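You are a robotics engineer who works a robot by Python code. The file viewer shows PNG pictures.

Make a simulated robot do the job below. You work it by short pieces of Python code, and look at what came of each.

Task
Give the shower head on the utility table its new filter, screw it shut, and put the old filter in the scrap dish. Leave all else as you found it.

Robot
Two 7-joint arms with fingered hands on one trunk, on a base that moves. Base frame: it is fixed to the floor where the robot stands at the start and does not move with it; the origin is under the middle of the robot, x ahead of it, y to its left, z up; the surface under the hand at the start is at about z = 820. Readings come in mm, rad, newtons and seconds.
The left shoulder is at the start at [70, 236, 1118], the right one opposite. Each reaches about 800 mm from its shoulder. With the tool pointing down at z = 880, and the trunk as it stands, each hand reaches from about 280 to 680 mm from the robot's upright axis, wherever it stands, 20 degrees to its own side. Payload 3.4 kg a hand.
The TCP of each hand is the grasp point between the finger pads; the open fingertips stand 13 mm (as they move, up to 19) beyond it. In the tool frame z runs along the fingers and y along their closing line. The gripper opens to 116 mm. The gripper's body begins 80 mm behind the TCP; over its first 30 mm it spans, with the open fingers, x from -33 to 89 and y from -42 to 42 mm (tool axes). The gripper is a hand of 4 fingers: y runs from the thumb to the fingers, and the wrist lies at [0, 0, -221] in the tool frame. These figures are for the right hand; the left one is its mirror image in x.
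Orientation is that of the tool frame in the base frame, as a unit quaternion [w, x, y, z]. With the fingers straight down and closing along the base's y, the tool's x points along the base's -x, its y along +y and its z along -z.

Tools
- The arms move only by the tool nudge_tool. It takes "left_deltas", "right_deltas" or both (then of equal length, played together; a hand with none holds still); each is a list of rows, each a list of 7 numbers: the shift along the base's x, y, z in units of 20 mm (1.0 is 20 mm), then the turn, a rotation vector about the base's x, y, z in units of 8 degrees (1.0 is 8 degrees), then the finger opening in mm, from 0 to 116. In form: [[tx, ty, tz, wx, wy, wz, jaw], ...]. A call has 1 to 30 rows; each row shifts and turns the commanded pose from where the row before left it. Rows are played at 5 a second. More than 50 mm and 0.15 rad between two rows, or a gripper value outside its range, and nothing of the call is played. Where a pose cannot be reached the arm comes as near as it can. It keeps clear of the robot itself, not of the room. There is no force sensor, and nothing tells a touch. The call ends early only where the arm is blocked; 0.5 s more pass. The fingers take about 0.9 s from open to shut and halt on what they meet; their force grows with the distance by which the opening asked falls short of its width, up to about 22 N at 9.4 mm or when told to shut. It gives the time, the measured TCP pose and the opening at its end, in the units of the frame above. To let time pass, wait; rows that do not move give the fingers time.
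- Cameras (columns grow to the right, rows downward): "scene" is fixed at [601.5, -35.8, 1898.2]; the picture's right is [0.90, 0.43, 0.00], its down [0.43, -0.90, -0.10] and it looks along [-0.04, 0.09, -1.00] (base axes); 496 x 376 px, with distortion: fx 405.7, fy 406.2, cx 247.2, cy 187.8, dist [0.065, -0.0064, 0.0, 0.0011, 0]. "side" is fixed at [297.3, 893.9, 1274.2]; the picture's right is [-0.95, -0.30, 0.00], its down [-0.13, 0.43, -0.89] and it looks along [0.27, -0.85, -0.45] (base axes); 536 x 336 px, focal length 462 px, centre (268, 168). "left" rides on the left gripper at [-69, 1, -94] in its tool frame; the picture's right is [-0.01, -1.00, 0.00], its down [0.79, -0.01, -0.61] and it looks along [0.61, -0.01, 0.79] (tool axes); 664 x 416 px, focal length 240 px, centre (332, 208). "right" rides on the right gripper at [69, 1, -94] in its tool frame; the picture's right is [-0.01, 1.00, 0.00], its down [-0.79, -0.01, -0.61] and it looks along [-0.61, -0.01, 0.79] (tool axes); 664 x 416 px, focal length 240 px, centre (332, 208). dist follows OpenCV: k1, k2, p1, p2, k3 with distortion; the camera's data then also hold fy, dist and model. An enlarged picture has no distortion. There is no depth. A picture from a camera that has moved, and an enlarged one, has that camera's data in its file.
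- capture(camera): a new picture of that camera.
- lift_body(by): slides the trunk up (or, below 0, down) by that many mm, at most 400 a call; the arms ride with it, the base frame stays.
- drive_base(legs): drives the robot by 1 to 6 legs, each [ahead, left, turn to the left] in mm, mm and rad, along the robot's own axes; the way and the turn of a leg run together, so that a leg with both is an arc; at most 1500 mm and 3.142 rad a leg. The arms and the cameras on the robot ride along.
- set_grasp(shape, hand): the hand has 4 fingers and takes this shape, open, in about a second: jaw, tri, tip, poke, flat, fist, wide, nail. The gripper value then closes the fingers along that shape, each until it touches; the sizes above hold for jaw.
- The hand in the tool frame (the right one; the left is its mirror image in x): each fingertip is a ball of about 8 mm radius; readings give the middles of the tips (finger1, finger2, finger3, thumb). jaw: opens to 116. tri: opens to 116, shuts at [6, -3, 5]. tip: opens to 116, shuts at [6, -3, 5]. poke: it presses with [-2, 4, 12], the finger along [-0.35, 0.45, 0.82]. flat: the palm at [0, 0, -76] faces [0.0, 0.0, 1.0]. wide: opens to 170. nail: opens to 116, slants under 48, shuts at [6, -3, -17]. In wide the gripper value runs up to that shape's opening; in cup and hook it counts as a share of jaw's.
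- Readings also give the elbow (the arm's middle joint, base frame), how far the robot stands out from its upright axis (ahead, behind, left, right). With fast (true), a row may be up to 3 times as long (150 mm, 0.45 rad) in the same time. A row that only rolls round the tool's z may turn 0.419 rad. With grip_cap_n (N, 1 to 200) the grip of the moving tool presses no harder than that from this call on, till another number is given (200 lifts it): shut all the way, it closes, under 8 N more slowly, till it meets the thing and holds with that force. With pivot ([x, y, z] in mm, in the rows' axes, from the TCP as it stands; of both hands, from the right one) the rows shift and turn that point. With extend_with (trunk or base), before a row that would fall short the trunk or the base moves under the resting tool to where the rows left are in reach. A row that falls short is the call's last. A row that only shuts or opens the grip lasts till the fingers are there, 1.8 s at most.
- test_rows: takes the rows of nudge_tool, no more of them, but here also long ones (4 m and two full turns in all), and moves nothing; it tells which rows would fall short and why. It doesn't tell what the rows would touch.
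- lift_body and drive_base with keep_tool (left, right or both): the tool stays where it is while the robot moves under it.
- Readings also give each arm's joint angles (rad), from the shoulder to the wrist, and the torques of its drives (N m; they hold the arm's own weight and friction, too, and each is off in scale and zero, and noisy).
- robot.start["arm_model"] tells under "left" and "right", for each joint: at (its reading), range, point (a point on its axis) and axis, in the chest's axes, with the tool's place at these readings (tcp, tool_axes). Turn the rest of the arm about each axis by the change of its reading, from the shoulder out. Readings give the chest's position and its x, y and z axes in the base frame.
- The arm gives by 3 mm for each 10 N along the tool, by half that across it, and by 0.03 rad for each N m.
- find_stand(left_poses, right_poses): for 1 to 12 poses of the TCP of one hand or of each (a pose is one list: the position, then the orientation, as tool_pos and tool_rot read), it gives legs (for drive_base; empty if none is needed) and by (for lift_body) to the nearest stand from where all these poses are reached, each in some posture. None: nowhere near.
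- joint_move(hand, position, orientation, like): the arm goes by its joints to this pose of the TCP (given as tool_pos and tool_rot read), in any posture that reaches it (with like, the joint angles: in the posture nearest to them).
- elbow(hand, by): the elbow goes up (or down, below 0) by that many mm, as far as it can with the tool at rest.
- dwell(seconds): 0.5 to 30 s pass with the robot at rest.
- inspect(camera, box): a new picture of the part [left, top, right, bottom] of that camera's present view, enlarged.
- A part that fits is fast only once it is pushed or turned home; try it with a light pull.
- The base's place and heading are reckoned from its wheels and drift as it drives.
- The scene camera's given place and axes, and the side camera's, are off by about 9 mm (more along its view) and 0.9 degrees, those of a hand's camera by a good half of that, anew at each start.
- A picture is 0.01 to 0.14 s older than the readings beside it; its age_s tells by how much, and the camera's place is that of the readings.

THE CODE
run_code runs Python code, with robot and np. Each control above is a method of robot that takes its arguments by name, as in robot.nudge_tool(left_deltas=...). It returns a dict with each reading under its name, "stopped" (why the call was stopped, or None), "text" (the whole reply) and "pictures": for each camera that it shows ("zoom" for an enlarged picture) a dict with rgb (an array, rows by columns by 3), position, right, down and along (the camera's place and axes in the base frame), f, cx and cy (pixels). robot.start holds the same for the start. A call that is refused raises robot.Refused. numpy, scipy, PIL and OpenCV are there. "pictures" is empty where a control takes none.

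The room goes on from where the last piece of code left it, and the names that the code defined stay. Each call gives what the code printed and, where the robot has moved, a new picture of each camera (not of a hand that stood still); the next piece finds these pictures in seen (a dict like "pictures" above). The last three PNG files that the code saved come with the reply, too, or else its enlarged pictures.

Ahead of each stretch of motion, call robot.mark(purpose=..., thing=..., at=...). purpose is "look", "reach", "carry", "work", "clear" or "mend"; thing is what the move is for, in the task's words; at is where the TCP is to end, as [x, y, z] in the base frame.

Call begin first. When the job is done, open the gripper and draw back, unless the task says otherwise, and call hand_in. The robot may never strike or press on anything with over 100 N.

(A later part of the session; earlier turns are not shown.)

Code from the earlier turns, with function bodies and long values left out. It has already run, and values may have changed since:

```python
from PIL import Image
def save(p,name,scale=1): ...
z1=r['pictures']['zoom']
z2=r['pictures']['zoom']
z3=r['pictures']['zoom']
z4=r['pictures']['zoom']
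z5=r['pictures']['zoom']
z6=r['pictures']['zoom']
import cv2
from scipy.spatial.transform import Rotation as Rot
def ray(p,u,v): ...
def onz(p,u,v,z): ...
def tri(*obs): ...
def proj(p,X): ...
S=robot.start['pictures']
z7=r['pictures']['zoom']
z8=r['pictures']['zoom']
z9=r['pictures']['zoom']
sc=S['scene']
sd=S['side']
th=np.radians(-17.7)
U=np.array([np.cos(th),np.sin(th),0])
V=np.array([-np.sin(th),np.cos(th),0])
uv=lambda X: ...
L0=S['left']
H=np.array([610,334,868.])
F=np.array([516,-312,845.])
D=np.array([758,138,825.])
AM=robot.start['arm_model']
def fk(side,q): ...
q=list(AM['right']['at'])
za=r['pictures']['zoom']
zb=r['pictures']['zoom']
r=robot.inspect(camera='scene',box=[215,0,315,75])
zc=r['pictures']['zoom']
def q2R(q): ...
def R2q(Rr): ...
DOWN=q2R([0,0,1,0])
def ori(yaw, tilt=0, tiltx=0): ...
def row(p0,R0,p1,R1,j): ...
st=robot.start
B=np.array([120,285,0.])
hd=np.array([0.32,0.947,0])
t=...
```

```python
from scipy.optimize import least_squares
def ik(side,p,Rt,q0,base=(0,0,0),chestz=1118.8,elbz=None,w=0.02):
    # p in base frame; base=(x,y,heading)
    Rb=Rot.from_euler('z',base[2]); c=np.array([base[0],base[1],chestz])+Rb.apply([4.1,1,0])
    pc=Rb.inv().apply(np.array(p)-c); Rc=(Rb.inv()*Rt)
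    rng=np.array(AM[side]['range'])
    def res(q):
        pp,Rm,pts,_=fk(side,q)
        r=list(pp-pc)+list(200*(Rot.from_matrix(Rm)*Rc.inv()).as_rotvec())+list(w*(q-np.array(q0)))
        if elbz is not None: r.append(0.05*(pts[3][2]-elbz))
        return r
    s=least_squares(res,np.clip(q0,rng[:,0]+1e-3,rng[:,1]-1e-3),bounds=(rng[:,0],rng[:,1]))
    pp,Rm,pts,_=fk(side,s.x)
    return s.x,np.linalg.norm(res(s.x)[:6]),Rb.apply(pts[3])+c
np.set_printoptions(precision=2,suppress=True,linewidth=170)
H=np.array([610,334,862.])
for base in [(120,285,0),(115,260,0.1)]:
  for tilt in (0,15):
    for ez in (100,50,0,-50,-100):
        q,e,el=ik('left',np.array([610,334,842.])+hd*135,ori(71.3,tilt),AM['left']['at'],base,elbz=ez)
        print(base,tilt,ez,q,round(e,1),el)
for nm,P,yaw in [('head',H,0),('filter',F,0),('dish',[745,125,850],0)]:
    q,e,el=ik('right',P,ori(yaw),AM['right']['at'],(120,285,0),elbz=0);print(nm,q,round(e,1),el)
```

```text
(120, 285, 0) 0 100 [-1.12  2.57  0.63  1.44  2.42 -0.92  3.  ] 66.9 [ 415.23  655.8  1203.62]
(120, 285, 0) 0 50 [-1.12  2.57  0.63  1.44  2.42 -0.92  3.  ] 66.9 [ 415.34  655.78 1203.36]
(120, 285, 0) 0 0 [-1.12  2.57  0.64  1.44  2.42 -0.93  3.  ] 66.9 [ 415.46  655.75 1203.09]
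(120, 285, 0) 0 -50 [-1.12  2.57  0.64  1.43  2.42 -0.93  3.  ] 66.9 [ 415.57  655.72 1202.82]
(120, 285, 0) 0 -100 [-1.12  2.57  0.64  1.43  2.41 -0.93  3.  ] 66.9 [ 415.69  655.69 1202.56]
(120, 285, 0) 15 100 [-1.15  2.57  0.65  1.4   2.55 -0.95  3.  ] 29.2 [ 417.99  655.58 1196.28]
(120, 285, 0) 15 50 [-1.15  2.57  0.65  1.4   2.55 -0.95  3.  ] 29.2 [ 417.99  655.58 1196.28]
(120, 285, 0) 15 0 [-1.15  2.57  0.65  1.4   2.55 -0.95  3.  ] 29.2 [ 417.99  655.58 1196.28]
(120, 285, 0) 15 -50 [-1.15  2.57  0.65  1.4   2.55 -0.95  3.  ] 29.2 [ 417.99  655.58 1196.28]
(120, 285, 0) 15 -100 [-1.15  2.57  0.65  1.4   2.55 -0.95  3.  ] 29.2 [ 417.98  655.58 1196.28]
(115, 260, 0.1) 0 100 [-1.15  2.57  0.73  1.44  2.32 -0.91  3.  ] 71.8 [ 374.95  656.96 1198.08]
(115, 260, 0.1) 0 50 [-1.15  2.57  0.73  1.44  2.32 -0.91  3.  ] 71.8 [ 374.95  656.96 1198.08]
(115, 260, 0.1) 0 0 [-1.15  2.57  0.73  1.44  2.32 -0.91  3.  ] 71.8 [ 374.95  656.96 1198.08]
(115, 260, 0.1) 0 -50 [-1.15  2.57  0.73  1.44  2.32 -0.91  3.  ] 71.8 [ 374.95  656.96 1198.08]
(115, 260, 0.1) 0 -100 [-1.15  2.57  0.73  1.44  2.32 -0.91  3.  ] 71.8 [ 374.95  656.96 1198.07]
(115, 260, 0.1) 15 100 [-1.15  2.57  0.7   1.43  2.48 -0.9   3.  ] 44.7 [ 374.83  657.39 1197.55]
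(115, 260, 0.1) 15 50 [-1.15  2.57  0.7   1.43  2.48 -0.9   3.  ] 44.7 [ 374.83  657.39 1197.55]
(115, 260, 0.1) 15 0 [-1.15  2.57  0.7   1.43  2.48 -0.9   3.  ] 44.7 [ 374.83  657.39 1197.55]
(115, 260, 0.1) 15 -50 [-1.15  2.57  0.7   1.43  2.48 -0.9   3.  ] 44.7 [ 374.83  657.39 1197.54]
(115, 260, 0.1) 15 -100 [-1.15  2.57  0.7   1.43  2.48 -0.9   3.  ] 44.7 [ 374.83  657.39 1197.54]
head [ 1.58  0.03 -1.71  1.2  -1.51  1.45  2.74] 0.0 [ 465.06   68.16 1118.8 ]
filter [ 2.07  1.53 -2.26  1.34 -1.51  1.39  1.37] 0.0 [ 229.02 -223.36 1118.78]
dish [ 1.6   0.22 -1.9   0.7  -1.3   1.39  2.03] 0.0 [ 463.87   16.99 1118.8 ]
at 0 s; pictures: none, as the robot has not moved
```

```python
rng=np.array(AM['left']['range']);rs=np.random.RandomState(0)
base=(120,285,0)
for yaw,tilt in [(71.3,0),(71.3,15),(-108.7,0),(-108.7,-15)]:
    sols=[]
    for k in range(60):
        q0=rs.uniform(rng[:,0],rng[:,1])
        q,e,el=ik('left',np.array([610,334,842.])+hd*135,ori(yaw,tilt),q0,base,w=0.01)
        if e<0.5:
            marg=np.min(np.minimum(q-rng[:,0],rng[:,1]-q)); sols.append((np.abs(q-AM['left']['at']).sum(),marg,q,el))
    sols.sort(key=lambda s:s[0]);print(yaw,tilt,len(sols))
    for s in [s for s in sols if s[1]>0.12][:9]: print('  ',round(s[0],1),round(s[1],2),s[2],s[3])
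for yaw,tilt in [(-108.7,0),(-108.7,-15)]:
    t=robot.test_rows(left_deltas=[row(np.array(st['left_tool_pos']),q2R(st['left_tool_rot']),np.array([610,334,842.])+hd*135-B,ori(yaw,tilt),60)]);print(t['text'])
```

```text
71.3 0 17
   11.0 0.31 [ 1.18  0.6  -1.19  1.45  1.24 -1.68 -2.69] [ 417.72  653.95 1038.92]
   11.1 0.17 [ 0.99  0.5  -0.89  1.45  1.01 -1.84 -2.77] [410.09 633.59 997.38]
   11.4 0.34 [ 1.39  0.64 -1.49  1.45  1.44 -1.53 -2.66] [ 423.77  661.9  1080.54]
   12.5 0.32 [ 1.83  0.55 -2.13  1.45  1.86 -1.19 -2.68] [ 432.05  643.33 1168.82]
   14.3 0.31 [ 1.16  0.6  -1.16  1.45 -1.92  1.7   0.44] [ 417.09  652.69 1035.17]
   14.3 0.33 [ 1.19  0.61 -1.21  1.45 -1.89  1.67  0.45] [ 418.11  654.75 1041.36]
   14.3 0.38 [ 1.25  0.62 -1.29  1.45 -1.83  1.63  0.46] [ 419.95  657.95 1053.24]
   14.3 0.23 [ 1.06  0.55 -1.01  1.45 -2.04  1.78  0.41] [ 413.32  643.4  1013.78]
   14.5 0.58 [ 1.52  0.64 -1.68  1.45 -1.59  1.43  0.49] [ 426.8   661.56 1106.1 ]
71.3 15 14
   10.8 0.15 [ 1.08  0.63 -1.02  1.36  1.39 -1.65 -2.85] [ 406.1   662.39 1022.93]
   11.1 0.16 [ 1.22  0.68 -1.23  1.36  1.53 -1.54 -2.84] [ 409.71  672.15 1049.53]
   11.4 0.16 [ 1.37  0.71 -1.46  1.36  1.68 -1.43 -2.84] [ 413.37  676.88 1076.93]
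   11.5 0.15 [ 1.44  0.71 -1.58  1.36  1.75 -1.38 -2.85] [ 415.17  677.41 1090.54]
   14.1 0.25 [ 0.96  0.55 -0.81  1.36 -1.91  1.76  0.26] [402.56 647.19 997.37]
   14.2 0.22 [ 0.93  0.53 -0.75  1.36 -1.95  1.79  0.25] [401.6  641.86 990.5 ]
   14.2 0.51 [ 1.28  0.7  -1.34  1.36 -1.54  1.49  0.3 ] [ 411.34  674.91 1061.8 ]
   14.2 0.58 [ 1.37  0.71 -1.48  1.36 -1.46  1.43  0.3 ] [ 413.57  677.02 1078.48]
   14.6 0.64 [ 1.67  0.68 -1.92  1.36 -1.17  1.23  0.24] [ 420.6   671.49 1132.29]
-108.7 0 22
   7.9 0.32 [ 1.18  0.6  -1.18  1.45  1.23 -1.68  0.45] [ 417.59  653.77 1038.25]
   7.9 0.34 [ 1.2   0.61 -1.22  1.45  1.26 -1.67  0.45] [ 418.4   655.36 1043.3 ]
   8.0 0.38 [ 1.26  0.62 -1.3   1.45  1.31 -1.62  0.46] [ 420.1   658.22 1054.32]
   8.0 0.14 [ 0.95  0.48 -0.83  1.45  0.96 -1.87  0.35] [408.34 627.76 989.27]
   8.4 0.55 [ 1.49  0.64 -1.63  1.45  1.52 -1.46  0.49] [ 426.03  662.05 1099.34]
   8.4 0.55 [ 1.49  0.64 -1.64  1.45  1.53 -1.45  0.49] [ 426.13  662.01 1100.25]
   8.5 0.57 [ 1.51  0.64 -1.66  1.45  1.54 -1.44  0.49] [ 426.51  661.79 1103.57]
   8.8 0.65 [ 1.63  0.62 -1.83  1.45  1.65 -1.35  0.49] [ 428.87  658.45 1126.68]
   8.9 0.66 [ 1.68  0.61 -1.91  1.45  1.7  -1.31  0.48] [ 429.81  655.81 1137.28]
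-108.7 -15 17
   7.7 0.21 [ 0.93  0.52 -0.74  1.36  1.18 -1.79  0.25] [401.39 640.73 989.12]
   7.7 0.19 [ 0.9   0.5  -0.69  1.36  1.14 -1.82  0.24] [400.58 635.66 983.38]
   7.7 0.19 [ 0.9   0.5  -0.69  1.36  1.14 -1.82  0.24] [400.58 635.63 983.34]
   7.9 0.46 [ 1.2   0.68 -1.21  1.36  1.52 -1.55  0.3 ] [ 409.28  671.35 1046.53]
   8.1 0.53 [ 1.3   0.7  -1.37  1.36  1.62 -1.48  0.3 ] [ 411.85  675.59 1065.7 ]
   9.4 0.43 [ 1.8   0.63 -2.13  1.36  2.13 -1.14  0.19] [ 423.84  661.87 1157.66]
   9.6 0.34 [ 1.85  0.59 -2.23  1.36  2.22 -1.09  0.16] [ 425.35  655.43 1169.64]
   17.2 0.15 [ 1.09  0.63 -1.03  1.36 -1.74  1.64 -2.85] [ 406.31  663.3  1024.76]
   17.2 0.14 [ 1.04  0.6  -0.94  1.36 -1.81  1.69 -2.86] [ 404.75  657.53 1013.39]
left hand would fall short: row 1 (row 1: joint 1, 2 at its end (1 is at the shoulder); short by 30.0 mm and 0.175 rad; another posture of the arm reaches the last pose; with extend_with the robot looks for a place from which the rows are in reach)
left fingertips at the last pose, as now bent (base frame): [[588.0, 136.0, 839.0], [600.0, 172.0, 839.0], [475.0, 215.0, 838.0], [463.0, 179.0, 838.0]]
left hand would fall short: row 1 (row 1: joint 1, 2 at its end (1 is at the shoulder); short by 14.0 mm and 0.087 rad; another posture of the arm reaches the last pose; with extend_with the robot looks for a place from which the rows are in reach)
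left fingertips at the last pose, as now bent (base frame): [[588.0, 136.0, 844.0], [599.0, 170.0, 834.0], [474.0, 213.0, 833.0], [463.0, 178.0, 843.0]]
at 0 s; pictures: scene, side
```

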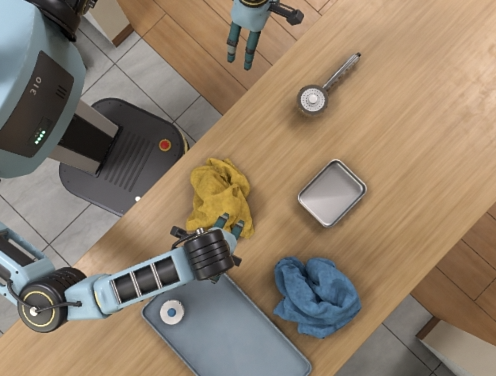

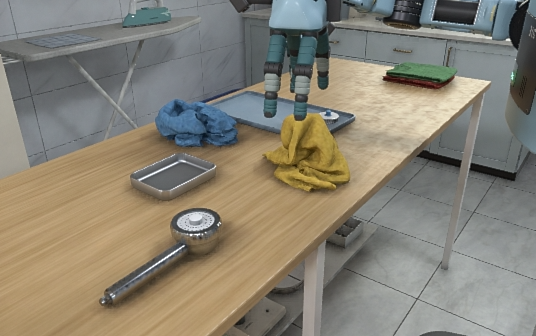

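```python
def toolpose(r,side): return np.array(r[side+'_tool_pos']),q2R(r[side+'_tool_rot'])
def tips(r,side):
    p,Rr=toolpose(r,side);return p+Rr.apply(np.array(r[side+'_fingertips']))
def draw(p,pts,name,scale=2,rad=None,polys=()):
    im=cv2.resize(p['rgb'],None,fx=scale,fy=scale,interpolation=cv2.INTER_CUBIC)
    if len(pts):
      for X,(u,v) in zip(pts,proj(p,pts)):
        c=(int(round((u+.0)*scale)),int(round((v+.0)*scale)))
        cv2.drawMarker(im,c,(255,0,0),cv2.MARKER_CROSS,8,1)
        if rad:
            d=np.array(X)-p['position'];n=np.linalg.norm(d);d/=n
            e1=np.cross(d,[1,0.1,0.2]);e1/=np.linalg.norm(e1);e2=np.cross(d,e1)
            a=np.linspace(0,2*np.pi,40)
            cv2.polylines(im,[(proj(p,X+rad*(np.outer(np.cos(a),e1)+np.outer(np.sin(a),e2)))*scale*16).astype(np.int32)],True,(255,0,0),1,cv2.LINE_AA,4)
    for P in polys:
        cv2.polylines(im,[(proj(p,P)*scale*16).astype(np.int32)],False,(0,255,0),1,cv2.LINE_AA,4)
    Image.fromarray(im).save(name)
draw(S['right'],tips(st,'right'),'z1.png',2,8)
draw(S['left'],tips(st,'left'),'z2.png',2,8)
draw(za,np.r_[tips(st,'left'),tips(st,'right')],'z3.png',2,8)
for s in('left','right'):
    p,Rr=toolpose(st,s);c=S[s];print(s,Rr.inv().apply(c['position']-p),[Rr.inv().apply(c[k]).round(4).tolist() for k in('right','down','along')])
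for u,v in [(785,115),(707,115),(398,140),(235,68),(185,0)]:
    o,d=ray(za,u/2,v/2);print(o+d*(326.8-o[1])/d[1]-np.array(st['left_tool_pos']))
```

```text
left [-68.    -0.63 -95.1 ] [[-0.0087, -0.9999, 0.0014], [0.7935, -0.0076, -0.6085], [0.6085, -0.0042, 0.7935]]
right [ 68.99   1.21 -92.86] [[-0.0083, 1.0, -0.0018], [-0.7946, -0.0077, -0.6072], [-0.6072, -0.0036, 0.7946]]
[-55.43  -0.    91.86]
[-38.07   0.    91.04]
[34.  0. 82.]
[73.95  0.   96.3 ]
[ 85.92   0.   110.92]
at 0 s; pictures: z1.png, z2.png, z3.png
```

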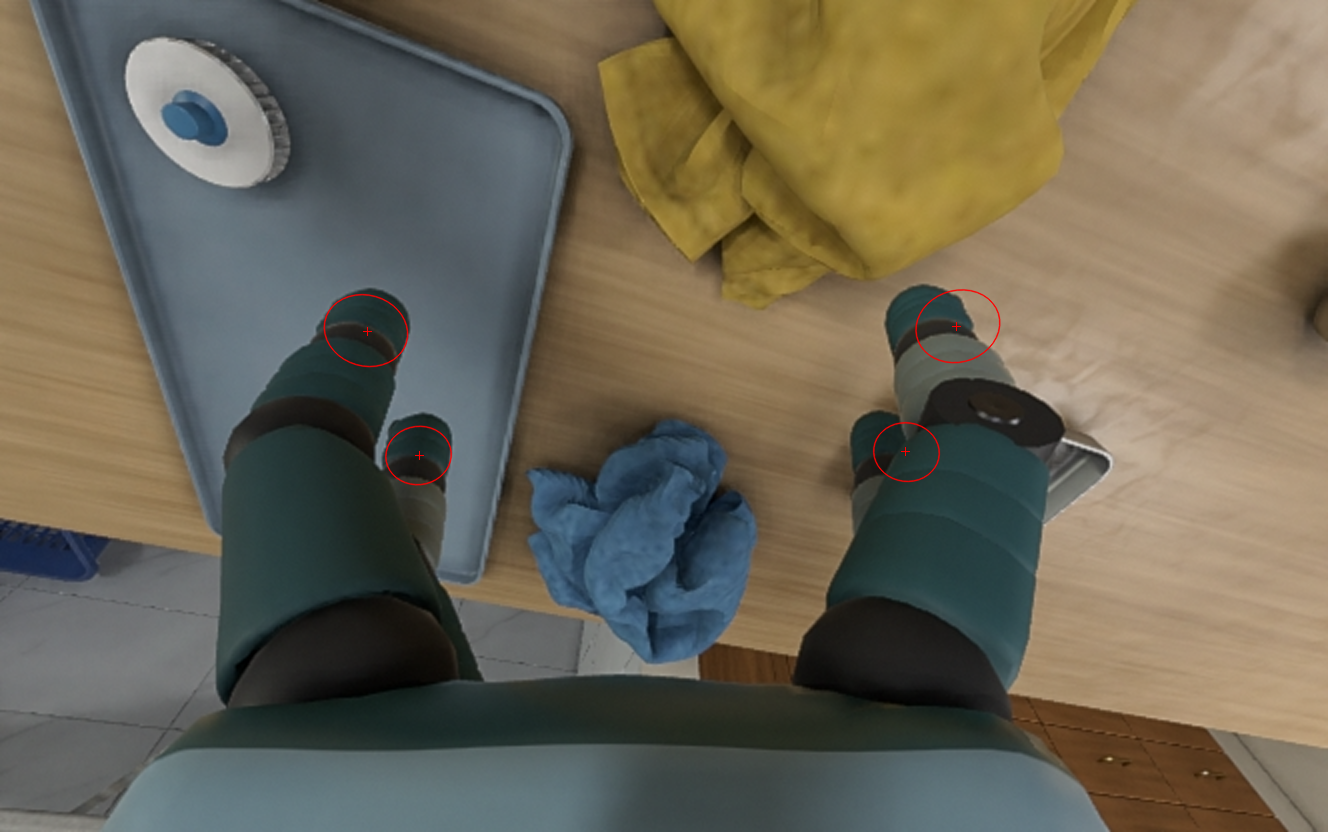

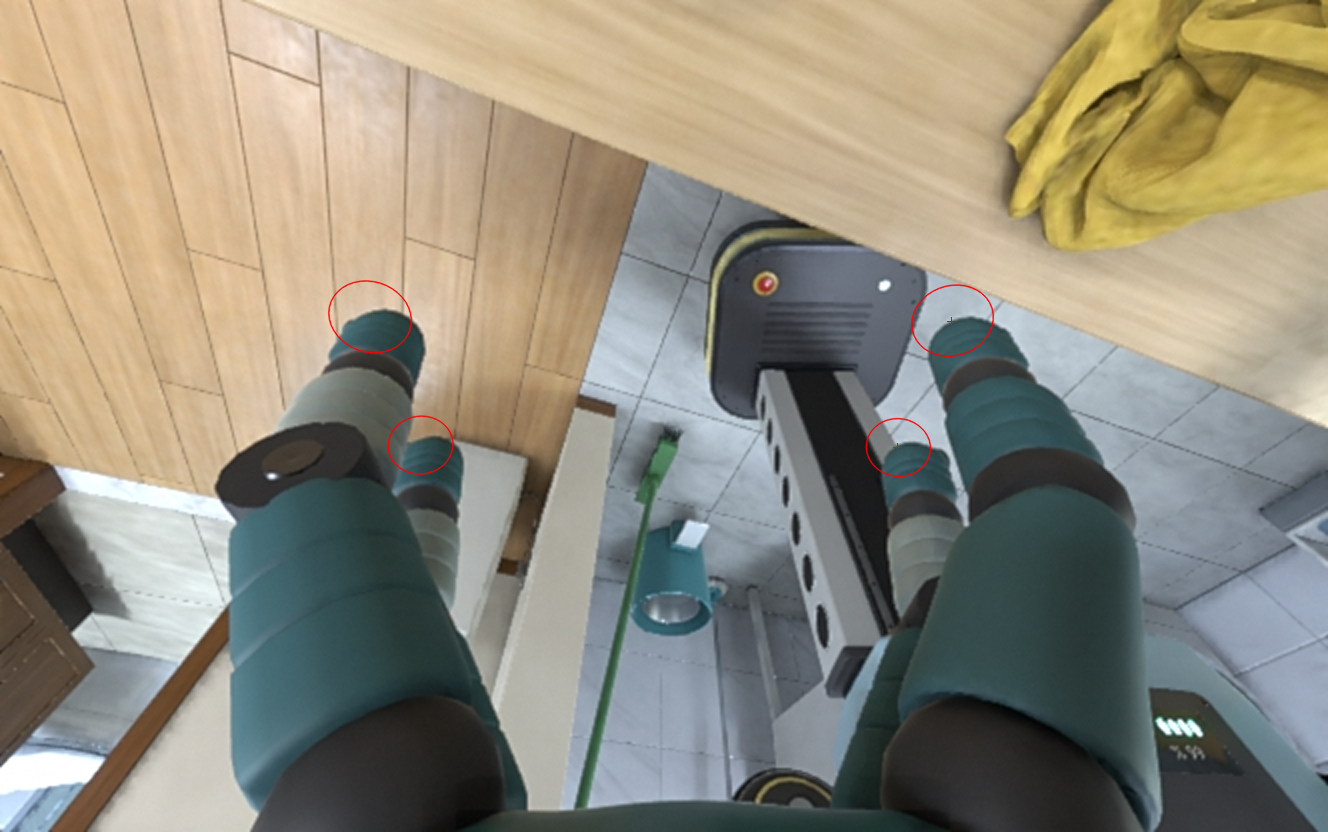

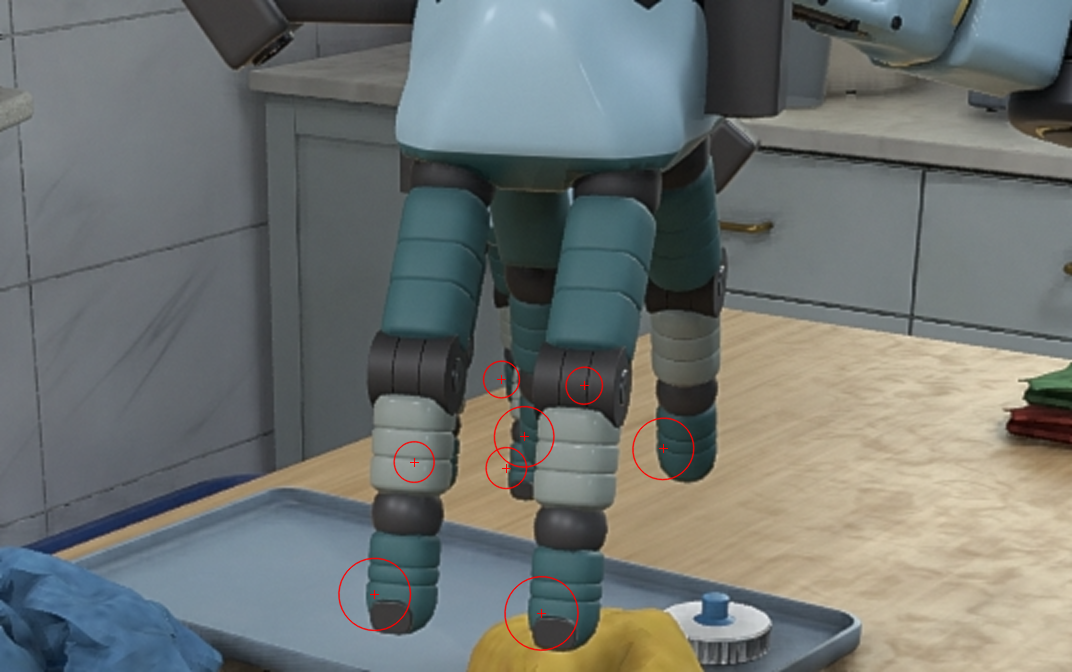

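```python
LOG=[('start',st,dict(S))]
robot.mark(purpose='reach',thing='shower head',at=[681,187,992])
r=robot.drive_base(legs=[[120,285,0]])
print(r['text'])
cur=r
```

```text
time: 2.8
left_tool_pos: [561.2, 598.6, 1092.9]
left_tool_rot: [-0.001, 0.001, 1.0, -0.001]
left_grip_width: 115.9
left_shape: jaw
left_fingertips: [[-19.0, 65.7, 5.0], [19.5, 66.0, 5.2], [19.1, -65.9, 5.2], [-19.1, -66.6, 5.4]]
left_joint angles: [-0.405, 2.203, 0.682, 1.695, 2.166, -1.663, 2.063]
left_joint torques: [8.09, 5.06, 5.49, -2.9, -0.01, 0.06, -0.05]
left_elbow: [280.8, 717.7, 1270.8]
right_tool_pos: [680.1, 175.0, 992.1]
right_tool_rot: [-0.001, 0.002, 1.0, -0.001]
right_grip_width: 115.8
right_shape: jaw
right_fingertips: [[19.3, 66.3, 4.4], [-18.8, 66.6, 5.2], [-18.9, -66.7, 5.4], [19.1, -66.2, 5.1]]
right_joint angles: [1.576, 0.307, -1.246, 1.15, -1.703, 1.871, 2.396]
right_joint torques: [21.98, -1.27, 7.58, 1.83, -0.15, -0.11, -0.13]
right_elbow: [459.0, -17.2, 1128.9]
trunk travel left (down, up): [-625.0, 315.0]
robot x, y, heading: [117.9, 272.7, -0.001]
stands out: [611.0, 263.0, 523.0, 367.0]
chest position: [123.1, 274.7, 1118.4]
chest axes: [[1.0, -0.0028, -0.0028], [0.0028, 1.0, -0.0004], [0.0028, 0.0004, 1.0]]
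at 3 s; pictures: scene, right, left, side
```

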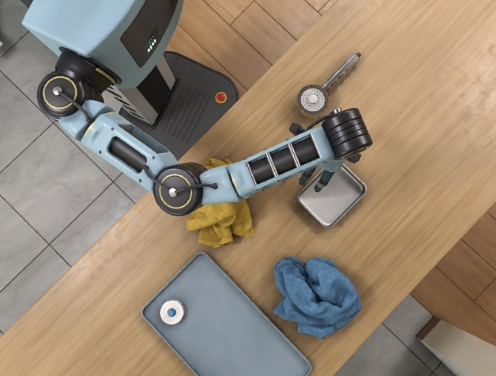

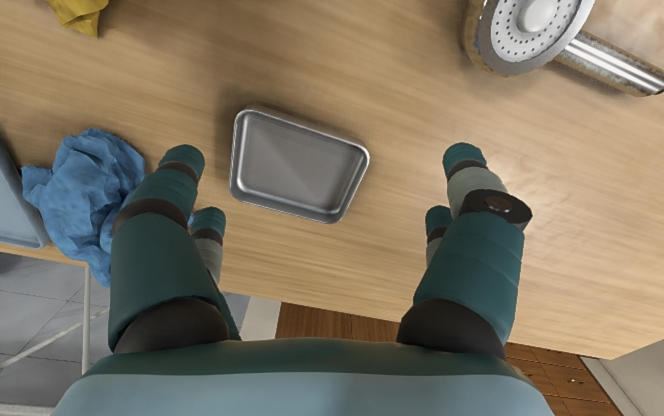

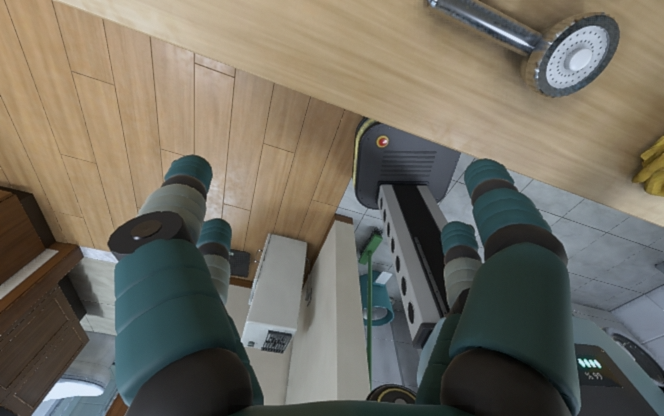

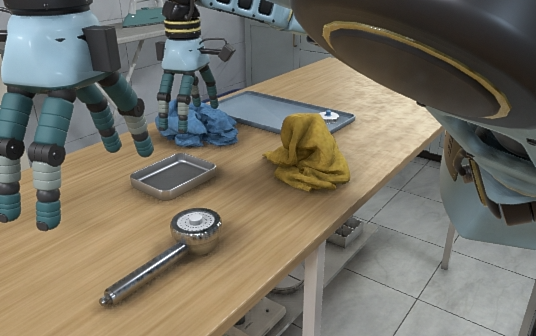

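```python
LOG.append(('stand',r,dict(seen)))
r1=robot.inspect(camera='right',box=[455,0,664,110]); zr=r1['pictures']['zoom']; save(zr,'z1.png',2)
r2=robot.inspect(camera='left',box=[420,0,630,110]); zl=r2['pictures']['zoom']; save(zl,'z2.png',2)
r3=robot.inspect(camera='side',box=[0,60,240,240]); zs=r3['pictures']['zoom']
draw(zs,np.r_[tips(r,'left'),tips(r,'right')],'z3.png',2,8)
print(r1.keys())
for z in (zr,zl,zs): print({k:(v if k!='rgb' else v.shape) for k,v in z.items()})
print(seen['right']['position'],seen['left']['position'])
```

```text
dict_keys(['stopped', 'text', '3.18 times; it has an f, cx and cy of its own', 'pictures'])
{'position': array([ 611.4,  176.6, 1087. ]), 'right': array([ 0.01,  1.  , -0.  ]), 'down': array([ 0.8 , -0.01,  0.61]), 'along': array([ 0.61, -0.01, -0.8 ]), 'f': 761.0, 'cx': -390.8, 'cy': 660.8, 'age_s': 0.035, 'rgb': (416, 664, 3)}
{'position': array([ 629. ,  598.1, 1187.4]), 'right': array([ 0.01, -1.  ,  0.  ]), 'down': array([-0.8 , -0.  ,  0.61]), 'along': array([-0.61, -0.01, -0.8 ]), 'f': 757.4, 'cx': -278.2, 'cy': 657.7, 'age_s': 0.046, 'rgb': (416, 664, 3)}
{'position': array([ 297.3,  893.9, 1274.2]), 'right': array([-0.95, -0.3 ,  0.  ]), 'down': array([-0.13,  0.43, -0.89]), 'along': array([ 0.27, -0.85, -0.45]), 'f': 861.6, 'cx': 500.3, 'cy': 201.6, 'age_s': 0.043, 'rgb': (336, 536, 3)}
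[ 611.4  176.6 1087. ] [ 629.   598.1 1187.4]
at 3 s; pictures: z1.png, z2.png, z3.png
```

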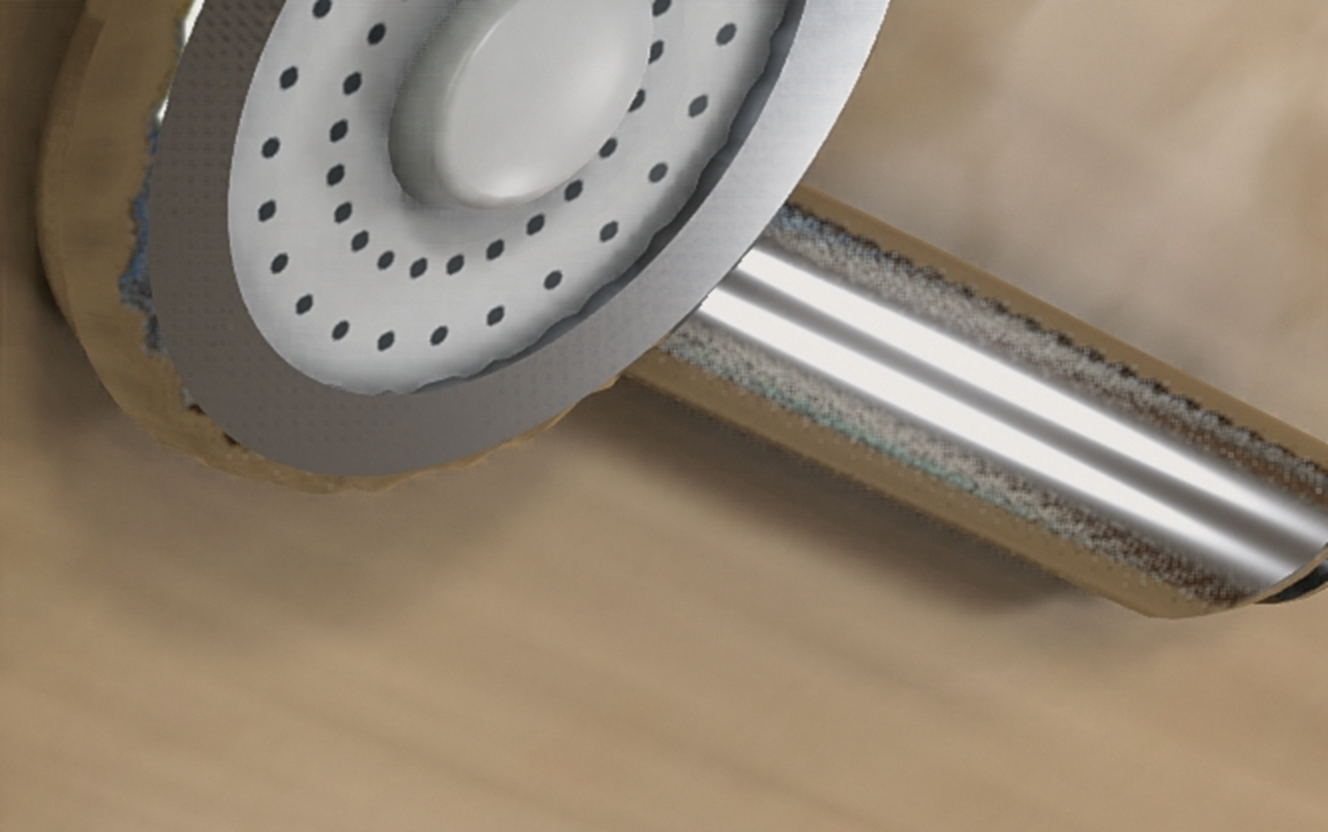

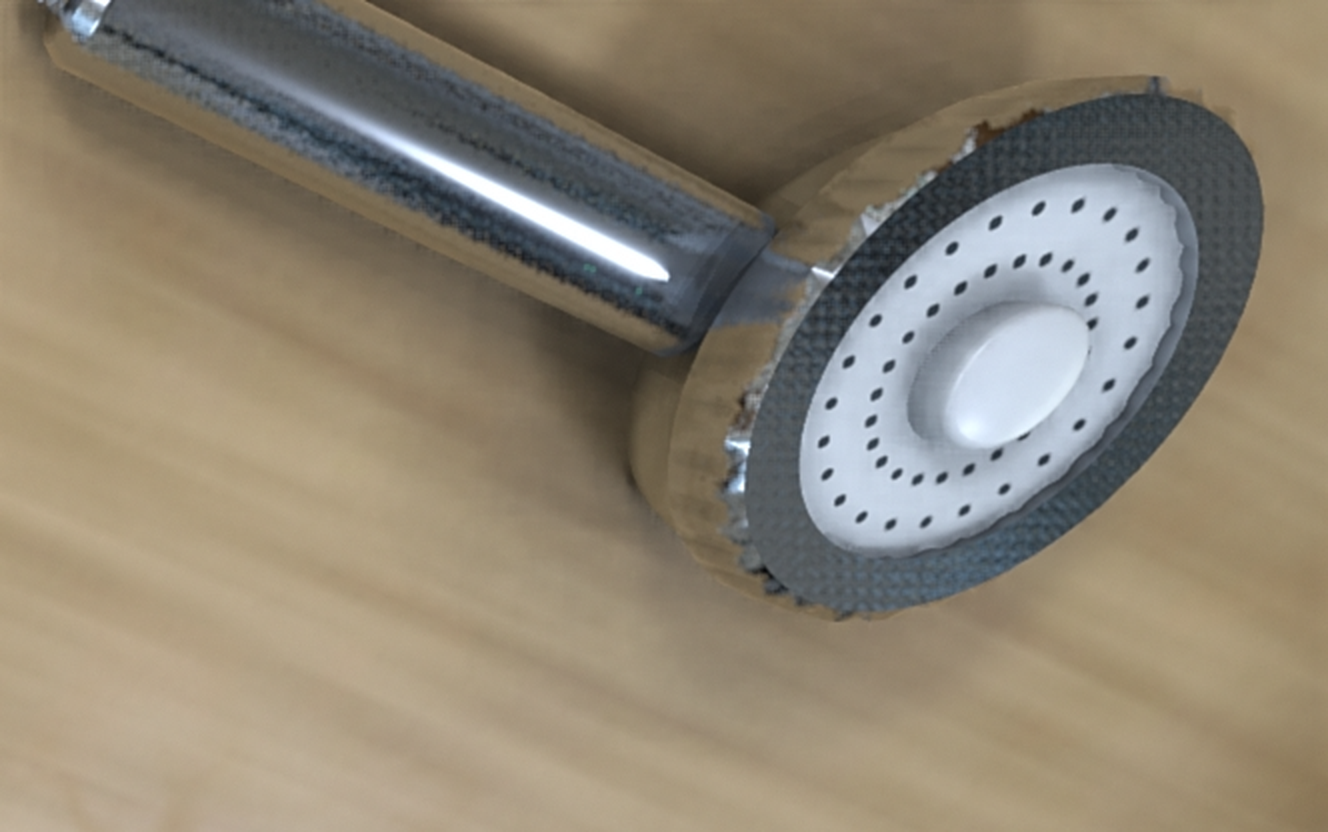

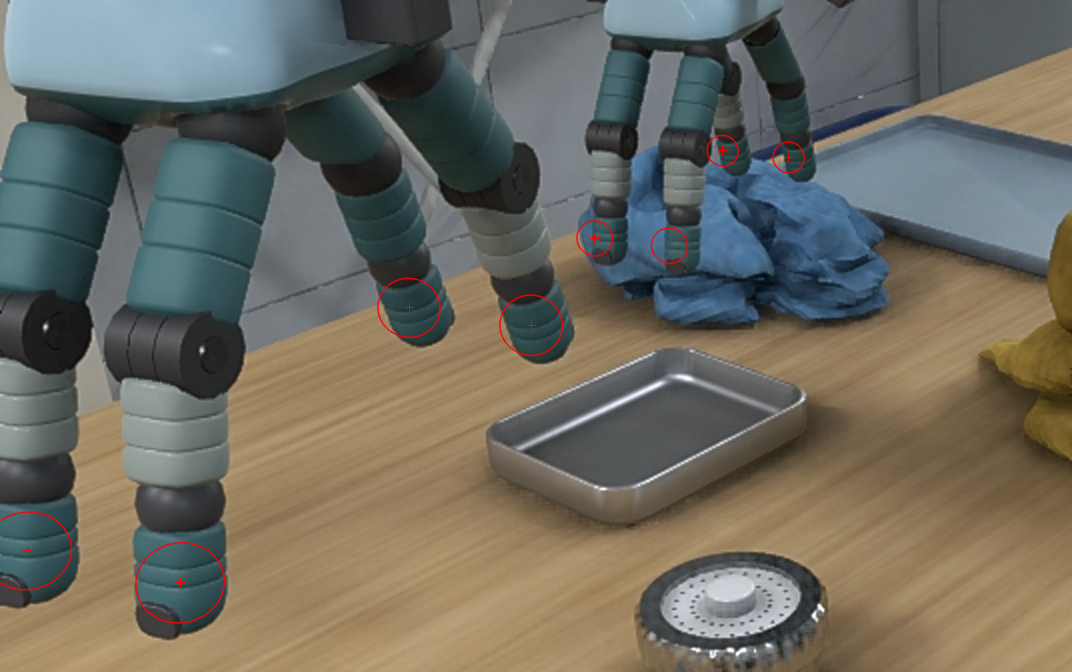

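```python
from scipy import ndimage as ndi
def dots(p,Cguess,Rmax=28.5,Rmin=12.5):
    g=p['rgb'].astype(float).mean(2)
    sc_=np.linalg.norm(np.diff(proj(p,[Cguess,Cguess+10*np.array(p['right'])]),axis=0))/10
    k=int(max(5,sc_*4.5))|1
    bh=cv2.morphologyEx(g,cv2.MORPH_BLACKHAT,cv2.getStructuringElement(cv2.MORPH_ELLIPSE,(k,k)))
    lab,n=ndi.label(bh>60);out=[]
    for i in range(1,n+1):
        m=lab==i;a=m.sum()
        if a<0.35*sc_**2 or a>6*sc_**2: continue
        ys,xs=np.nonzero(m)
        if ys.min()==0 or xs.min()==0 or ys.max()==g.shape[0]-1 or xs.max()==g.shape[1]-1: continue
        w=bh[m];u=(xs*w).sum()/w.sum()+.5;v=(ys*w).sum()/w.sum()+.5
        X=onz(p,u,v,Cguess[2]);rr=np.linalg.norm(X[:2]-Cguess[:2])
        if Rmin<rr<Rmax: out.append((u,v))
    return np.array(out)
def platefit(p,uvc,z=863):
    C=onz(p,*uvc,z);d=dots(p,C);X=np.array([onz(p,u,v,z) for u,v in d])
    def res(x,full=False):
        rr=np.linalg.norm(X[:,:2]-x[:2],axis=1);o=rr>(x[2]+x[3])/2
        e=rr-np.where(o,x[2],x[3])
        return (e,o) if full else e
    s=least_squares(res,[C[0],C[1],25,17.3],loss='cauchy',f_scale=.3);e,o=res(s.x,True);ok=np.abs(e)<0.6
    ang=np.degrees(np.arctan2(X[:,1]-s.x[1],X[:,0]-s.x[0]));ph=np.degrees(np.angle(np.exp(1j*np.radians(ang[ok]*24)).mean()))/24
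    print(s.x,ok.sum(),len(ok),'phase',round(ph,2),'rms',e[ok].std().round(2))
    return d[ok],o[ok],ang[ok],ph
PF={}
for nm,p,c in [('scene',z4,(455/2,355/2)),('side',z5,(518/2,245/2)),('right',zr,(505/2,85/2)),('left',zl,(987/2,370/2))]:
    PF[nm]=(p,)+platefit(p,c)
```

```text
[613.61 337.96  25.01  17.28] 48 48 phase -3.5 rms 0.05
[596.83 331.07  24.24  16.77] 43 43 phase -3.6 rms 0.11
[606.53 322.53  24.08  16.67] 29 29 phase -3.53 rms 0.06
[600.08 315.62  24.97  17.26] 45 45 phase -3.64 rms 0.1
at 3 s; pictures: none, as the robot has not moved
```

```python
def camfix(p,c):
    # c = [dx,dy,dz (cam axes), rx,ry,rz (rad, cam axes)]
    M=np.c_[p['right'],p['down'],p['along']]; u_,_,vt=np.linalg.svd(M);M=u_@vt
    M2=M@Rot.from_rotvec(c[3:]).as_matrix();q=dict(p)
    q['position']=np.array(p['position'])+M@c[:3];q['right'],q['down'],q['along']=M2.T
    return q
def shiftcam(p,b):
    Rz=Rot.from_euler('z',b[2]);q=dict(p);q['position']=Rz.apply(p['position'])+[b[0],b[1],0]
    for k in('right','down','along'):q[k]=Rz.apply(p[k])
    return q
shiftpt=lambda X,b:Rot.from_euler('z',b[2]).apply(X)+[b[0],b[1],0]
CAMS=['scene','side','right','left']
def match(p,pts,pairs,s=2):
    pr=proj(p,pts)*s;return [(pts[np.argmin(np.linalg.norm(pr-a,axis=1))],np.array(b)/s) for a,b in pairs]
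T0=np.r_[tips(st,'left'),tips(st,'right')];T1=np.r_[tips(r,'left'),tips(r,'right')]
# known-point observations: (cam, pic, epoch, X, uv, sigma_mm)
KO=[]
for X,w in match(za,T0,[((375,594),(403,598)),((542,613),(565,614)),((663,449),(687,451)),((506,468),(522,480))]): KO.append(('side',za,0,X,w,1.2))
for X,w in match(zs,T1,[((181,582),(181,596)),((27,550),(28,566)),((409,307),(421,316)),((531,325),(541,333)),((595,238),(609,247)),((669,245),(683,255)),((722,151),(735,160)),((788,157),(799,165))]): KO.append(('side',zs,1,X,w,1.2))
for X,w in match(zc,T0,[((160,580),(160,578)),((325,655),(325,655))]): KO.append(('scene',zc,0,X,w,1.5))
for X,w in match(zb,T0,[((628,92),(628,92)),((756,155),(756,155)),((537,625),(537,625))]): KO.append(('scene',zb,0,X,w,1.5))
for X,w in match(S['right'],tips(st,'right'),[((367,330),(367,324)),((956,326),(925,321)),((419,455),(420,442)),((905,451),(881,439))]): KO.append(('right',S['right'],0,X,w,0.8))
for X,w in match(S['left'],tips(st,'left'),[((372,318),(385,346)),((951,320),(968,353)),((421,445),(432,465)),((897,447),(917,471))]): KO.append(('left',S['left'],0,X,w,0.8))
# tie points: name -> list of (cam,pic,epoch,uv)
TIE={'fknob':[('scene',z6,0,(388/2,384/2)),('right',z3,0,(268,232)),('side',z9,0,(485/2,258/2))],
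     'fdisc':[('scene',z6,0,(400/2,375/2)),('right',z3,0,(311,224)),('side',z9,0,(483/2,309/2))],
     'htip':[('scene',z1,0,(386,41)),('side',z2,0,(92,299))],
     'dish':[('scene',z7,0,(472/2,382/2)),('side',z8,0,(531/2,299/2)),('right',seen['right'],1,(298.5,169))]}
tn=list(TIE)
def perp(p,uv_,X):
    o,d=ray(p,*uv_);e=np.cross(X-o,d);return e
def getcam(cam,p,ep,x):
    q=camfix(p,x[6*CAMS.index(cam):6*CAMS.index(cam)+6])
    return shiftcam(q,x[24:27]) if (cam in('scene','side') or ep==0) else q
def BAres(x):
    res=[]
    for i,c in enumerate(CAMS):
        sp,sr=(6,0.010) if i<2 else (3.5,0.006)
        res+=list(x[6*i:6*i+3]/np.array([sp,sp,sp*1.5]))+list(x[6*i+3:6*i+6]/sr)
    b=x[24:27];res+=[b[0]/8,b[1]/10,b[2]/0.008]
    for cam,p,ep,X,w,sg in KO:
        res+=list(perp(getcam(cam,p,ep,x),w,shiftpt(X,b) if ep==0 else X)/sg)
    C=x[27:30];Ro,Ri,ph=x[30:33]
    for cam,(p,d,o,ang,p0) in PF.items():
        q=getcam(cam,p,1,x);k=np.round((ang-p0)/15);a=np.radians(k*15+ph);rr=np.where(o,Ro,Ri)
        P=C+np.c_[rr*np.cos(a),rr*np.sin(a),0*a]
        e=(proj(q,P)-d)*np.linalg.norm(C-q['position'])/q['f']
        m=e.mean(0);res+=list(((e-m)/0.15).ravel())+list(m/0.8)
    for j,n in enumerate(tn):
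        for cam,p,ep,w in TIE[n]: res+=list(perp(getcam(cam,p,ep,x),w,x[33+3*j:36+3*j])/(2.5 if n=='dish' else 1.0))
    return np.array(res)
x0=np.r_[np.zeros(27),605,325,863,24.5,17,-3.5,516,-312,845,516,-312,832,665,510,835,758,138,842]
sol=least_squares(BAres,x0,x_scale='jac');xs=sol.x
cov=np.linalg.inv(sol.jac.T@sol.jac);sdv=np.sqrt(np.diag(cov))
for i,c in enumerate(CAMS):print(c,xs[6*i:6*i+3],np.degrees(xs[6*i+3:6*i+6]))
print('base',xs[24:26],np.degrees(xs[26]));print('plate',xs[27:33],sdv[27:33])
for j,n in enumerate(tn):print(n,xs[33+3*j:36+3*j],sdv[33+3*j:36+3*j])
rr=BAres(xs);print(2*sol.cost,len(rr));print(np.linalg.norm(rr[27:27+3*len(KO)].reshape(-1,3),axis=1));print(np.linalg.norm(rr[-33:].reshape(-1,3),axis=1))
```

```text
scene [ 8.9  -3.57 19.41] [-0.11 -0.89  0.02]
side [-1.79  1.63  3.06] [ 0.35 -0.42  0.25]
right [ 3.81  2.06 -6.1 ] [-0.22 -0.19 -0.11]
left [-3.54 -6.35  0.84] [-0.   -0.17 -0.22]
base [ 0.03 -2.82] 0.06208581646635792
plate [605.16 327.45 865.06  24.36  16.85  -3.53] [0.47 0.49 0.77 0.05 0.03 0.09]
fknob [ 513.04 -306.31  849.77] [1.27 2.05 1.65]
fdisc [ 513.07 -306.87  837.4 ] [1.27 2.05 1.68]
htip [663.45 502.75 833.78] [1.09 1.12 1.43]
dish [748.4  135.98 840.98] [1.95 1.85 2.91]
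140.56998507874133 473
[0.86 0.85 0.68 1.87 0.86 0.91 0.53 0.2  0.88 0.52 0.11 0.98 1.29 1.14 0.88 0.57 0.32 0.54 0.38 0.72 1.03 0.89 1.27 0.87 1.23]
[0.55 0.69 0.23 0.24 0.44 0.22 0.8  0.8  1.15 0.75 1.59]
at 3 s; pictures: none, as the robot has not moved
```

```python
cal=lambda cam,p,ep=1:getcam(cam,p,ep,xs)
C=xs[27:30].copy()
def circ(c,rad,z=None,n=90):
    a=np.linspace(0,2*np.pi,n);return np.c_[c[0]+rad*np.cos(a),c[1]+rad*np.sin(a),np.full(n,c[2] if z is None else z)]
def zr_of(p,u,v,c):
    # ray point in the vertical plane through c, facing the camera
    o,d=ray(p,u,v);n=np.array([*(c[:2]-o[:2]),0]);n/=np.linalg.norm(n);X=o+d*((c-o)@n)/(d@n)
    return np.round([np.linalg.norm(X[:2]-c[:2]),X[2]],1)
q5=cal('side',z5)
for nm,u,v in [('ringtopL',243,255),('ringtopR',789,208),('outerL',227,300),('outerR',808,235),('knobtop',516,194),('knobL',439,205),('knobR',593,190),('bowlR',779,430),('bowlL',287,460),('innerL',306,245)]:
    print(nm,zr_of(q5,u/2,v/2,C))
hd=np.array([np.cos(np.radians(71.6)),np.sin(np.radians(71.6)),0]);hn=np.array([-hd[1],hd[0],0])
hax=np.array([[C[0],C[1],834]])+np.outer([35,100,170,185],hd)
polys=[circ(C,38.6,868),circ(C,41.2,864.5),circ(C,41.2,850),circ(C,11,874),circ(C,36,822),hax]
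draw(q5,[],'z1.png',2,polys=polys)
draw(cal('side',z2),hax[1:3],'z2.png',2,13,polys=polys)
draw(cal('left',zl),hax[1:3],'z3.png',2,13,polys=polys)
```

```text
ringtopL [ 38.5 867.7]
ringtopR [ 39.3 865.8]
outerL [ 41.5 860.5]
outerR [ 41.8 860.9]
knobtop [  0.5 873.1]
knobL [ 10.4 872.6]
knobR [ 11.5 872.4]
bowlR [ 35.8 827.4]
bowlL [ 35.7 832. ]
innerL [ 29.6 868.3]
at 3 s; pictures: z1.png, z2.png, z3.png
```

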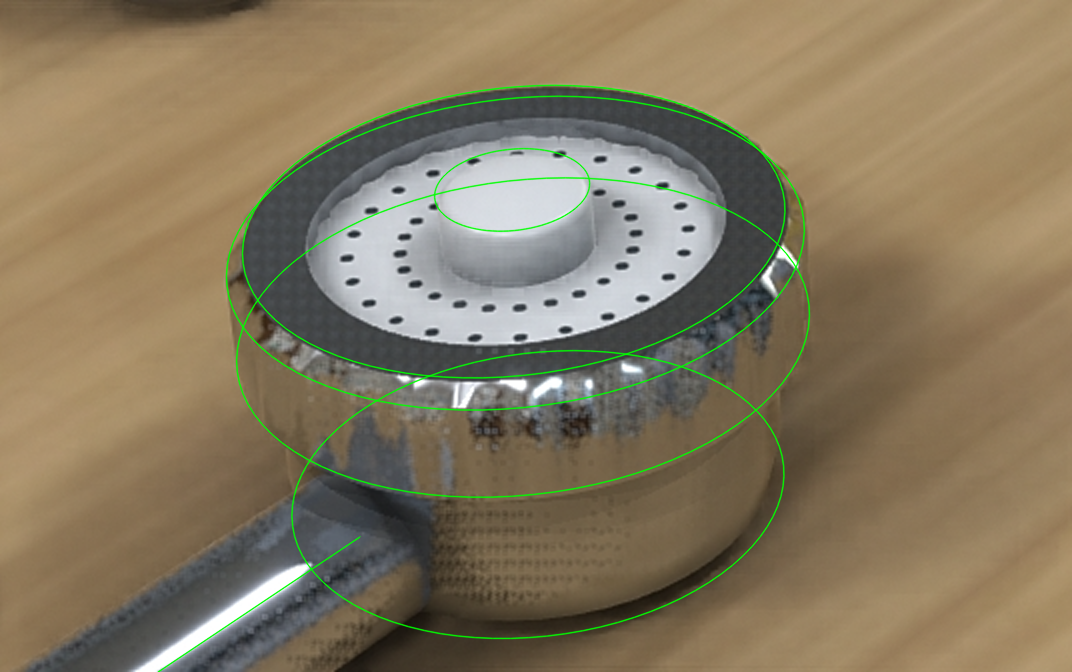

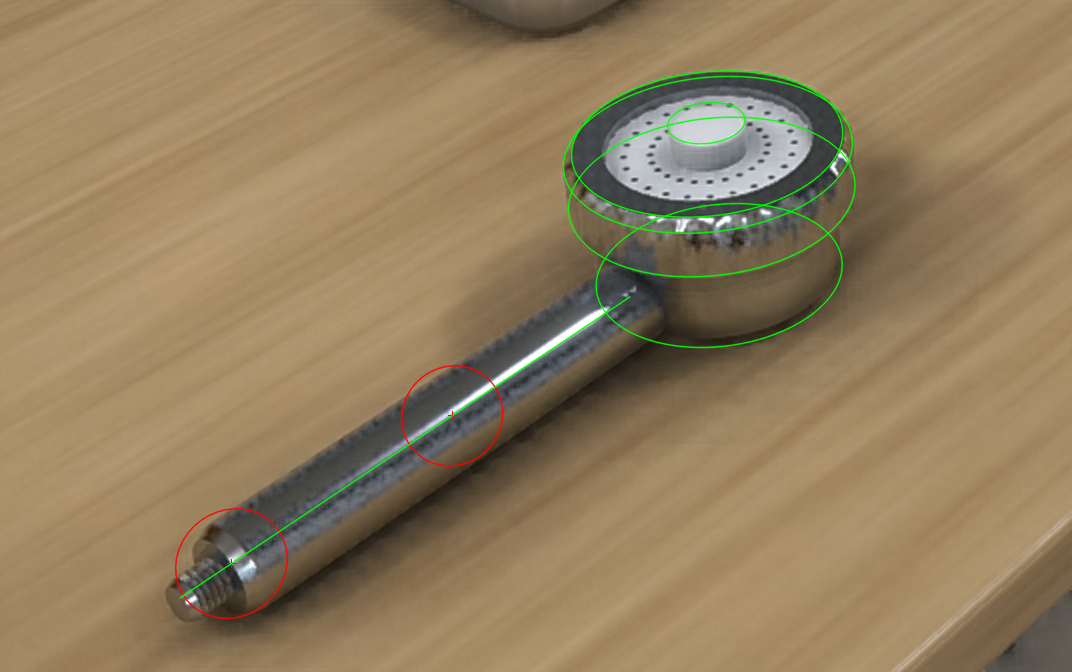

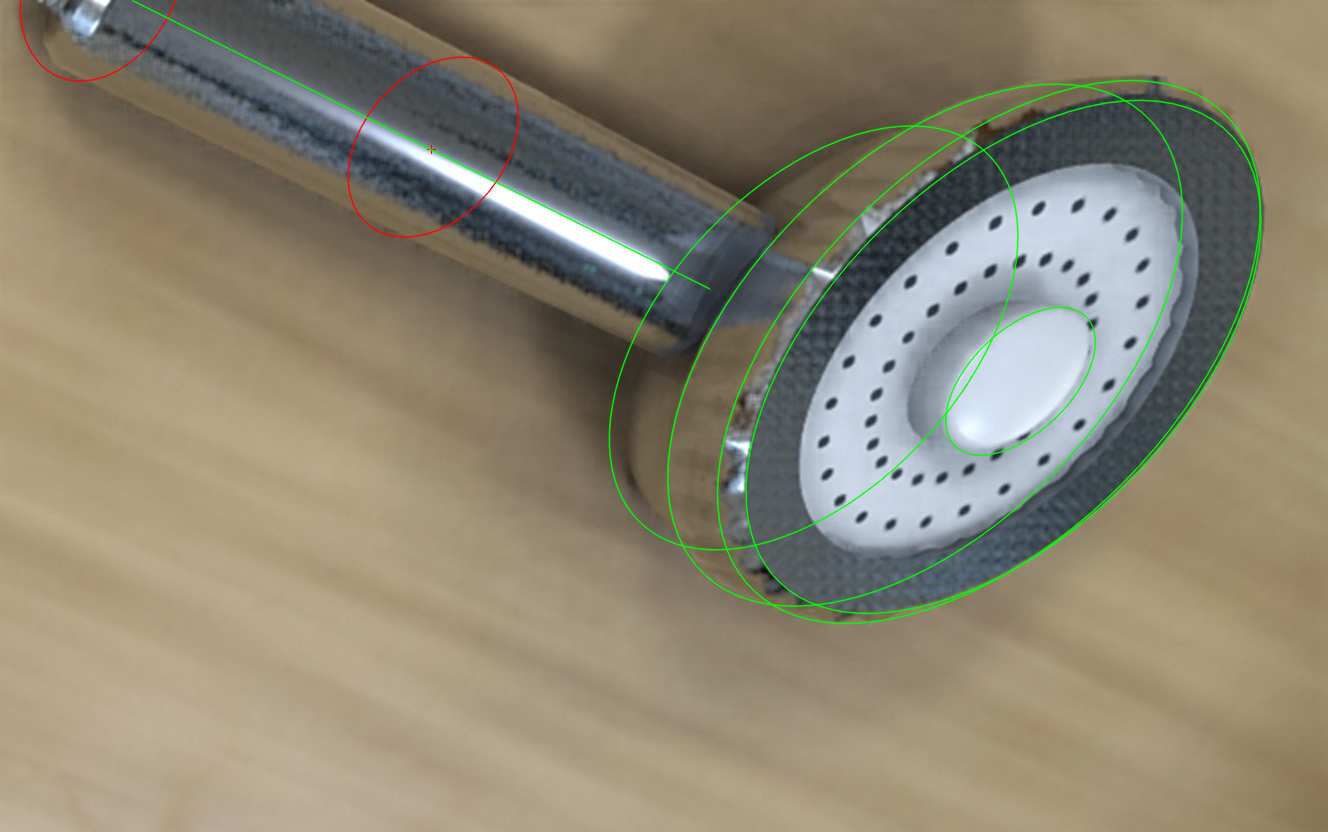

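```python
base=(117.9,272.7,0.0)
RL=ori(71.6,10); PL=np.array([C[0],C[1],838.5])+hd*134
print(PL,RL.as_matrix())
def segdist(a,b,c,d):
    t=np.linspace(0,1,60)[:,None];A=a+(b-a)*t;Bq=c+(d-c)*t
    return np.min(np.linalg.norm(A[:,None]-Bq[None],axis=2))
for ez in (-130,-100,-50,0,50,80,110):
    q,e,el=ik('left',PL,RL,[1.39,0.64,-1.49,1.45,1.44,-1.53,-2.66],base,elbz=ez,w=0.005)
    pts=fk('left',q)[2]+[base[0]+4,base[1]+1,1118.8]
    cs=np.array(sd['position'])
    print(ez,q,round(e,1),el,[round(segdist(pts[i],pts[j],cs,C)) for i,j in((1,3),(3,5))])
PLpre=PL-RL.apply([0,0,75])
q,e,el=ik('left',PLpre,RL,[1.39,0.64,-1.49,1.45,1.44,-1.53,-2.66],base,elbz=50,w=0.005);print(PLpre,q,el)
```

```text
[647.46 454.6  838.5 ] [[-0.31 -0.95 -0.05]
 [-0.93  0.32 -0.16]
 [ 0.17  0.   -0.98]]
-130 [ 0.93  0.54 -0.77  1.42  1.12 -1.8  -2.85] 0.0 [397.46 631.27 988.8 ] [99, 31]
-100 [ 1.06  0.63 -1.01  1.42  1.3  -1.68 -2.8 ] 0.0 [ 402.16  650.01 1018.8 ] [78, 30]
-50 [ 1.32  0.71 -1.4   1.42  1.55 -1.48 -2.77] 0.0 [ 409.38  664.86 1068.8 ] [39, 19]
0 [ 1.59  0.7  -1.8   1.42  1.79 -1.3  -2.79] 0.0 [ 415.99  663.52 1118.8 ] [10, 10]
50 [ 1.85  0.61 -2.2   1.42  2.08 -1.11 -2.87] 0.0 [ 421.97  645.65 1168.8 ] [61, 61]
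80 [ 1.98  0.5  -2.43  1.42  2.3  -1.   -2.96] 0.0 [ 425.16  624.36 1198.8 ] [97, 96]
110 [ 2.02  0.46 -2.51  1.42  2.39 -0.96 -3.  ] 0.1 [ 426.08  614.7  1208.87] [110, 107]
[651.57 466.95 912.36] [ 1.83  0.71 -1.93  1.42  1.97 -1.37 -2.83] [ 408.7   666.09 1168.8 ]
at 3 s; pictures: none, as the robot has not moved
```

```python
PLpre=PL-RL.apply([0,0,100])
qL,e,el=ik('left',PLpre,RL,[1.39,0.64,-1.49,1.45,1.44,-1.53,-2.66],base,elbz=60,w=0.005);print(PLpre,qL,el)
q0=np.array(r['left_joint angles'])
for t in np.linspace(0,1,11):
    p,Rm,pts,_=fk('left',q0+(qL-q0)*t);o=np.array([base[0]+4,base[1]+1,1118.8]);print(round(t,1),p+o,Rm[:,2],pts[3]+o)
```

```text
[652.94 471.07 936.98] [ 1.88  0.71 -1.92  1.41  2.   -1.41 -2.84] [ 405.95  666.45 1178.8 ]
0.0 [ 555.13  598.   1096.47] [ 0.  0. -1.] [ 277.98  718.65 1272.88]
0.1 [ 545.02  665.63 1090.9 ] [ 0.06 -0.1  -0.99] [ 238.07  745.48 1250.24]
0.2 [ 534.19  708.84 1065.54] [ 0.11 -0.22 -0.97] [ 211.7   765.64 1214.75]
0.3 [ 532.46  722.76 1027.11] [ 0.14 -0.35 -0.93] [ 202.76  778.14 1172.86]
0.4 [543.37 707.33 986.35] [ 0.14 -0.47 -0.87] [ 212.26  782.46 1132.13]
0.5 [563.79 667.51 952.95] [ 0.1  -0.57 -0.82] [ 238.05  778.6  1099.9 ]
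0.6 [586.89 612.45 931.77] [ 0.04 -0.61 -0.79] [ 275.29  767.07 1081.98]
0.7 [606.62 553.98 922.08] [-0.04 -0.6  -0.8 ] [ 317.4   748.81 1081.7 ]
0.8 [621.43 504.45 920.2 ] [-0.1  -0.52 -0.85] [ 357.26  725.06 1099.53]
0.9 [634.92 474.53 924.02] [-0.11 -0.37 -0.92] [ 388.41  697.16 1133.31]
1.0 [652.84 471.07 936.98] [-0.05 -0.16 -0.98] [ 405.85  666.45 1178.8 ]
at 3 s; pictures: none, as the robot has not moved
```

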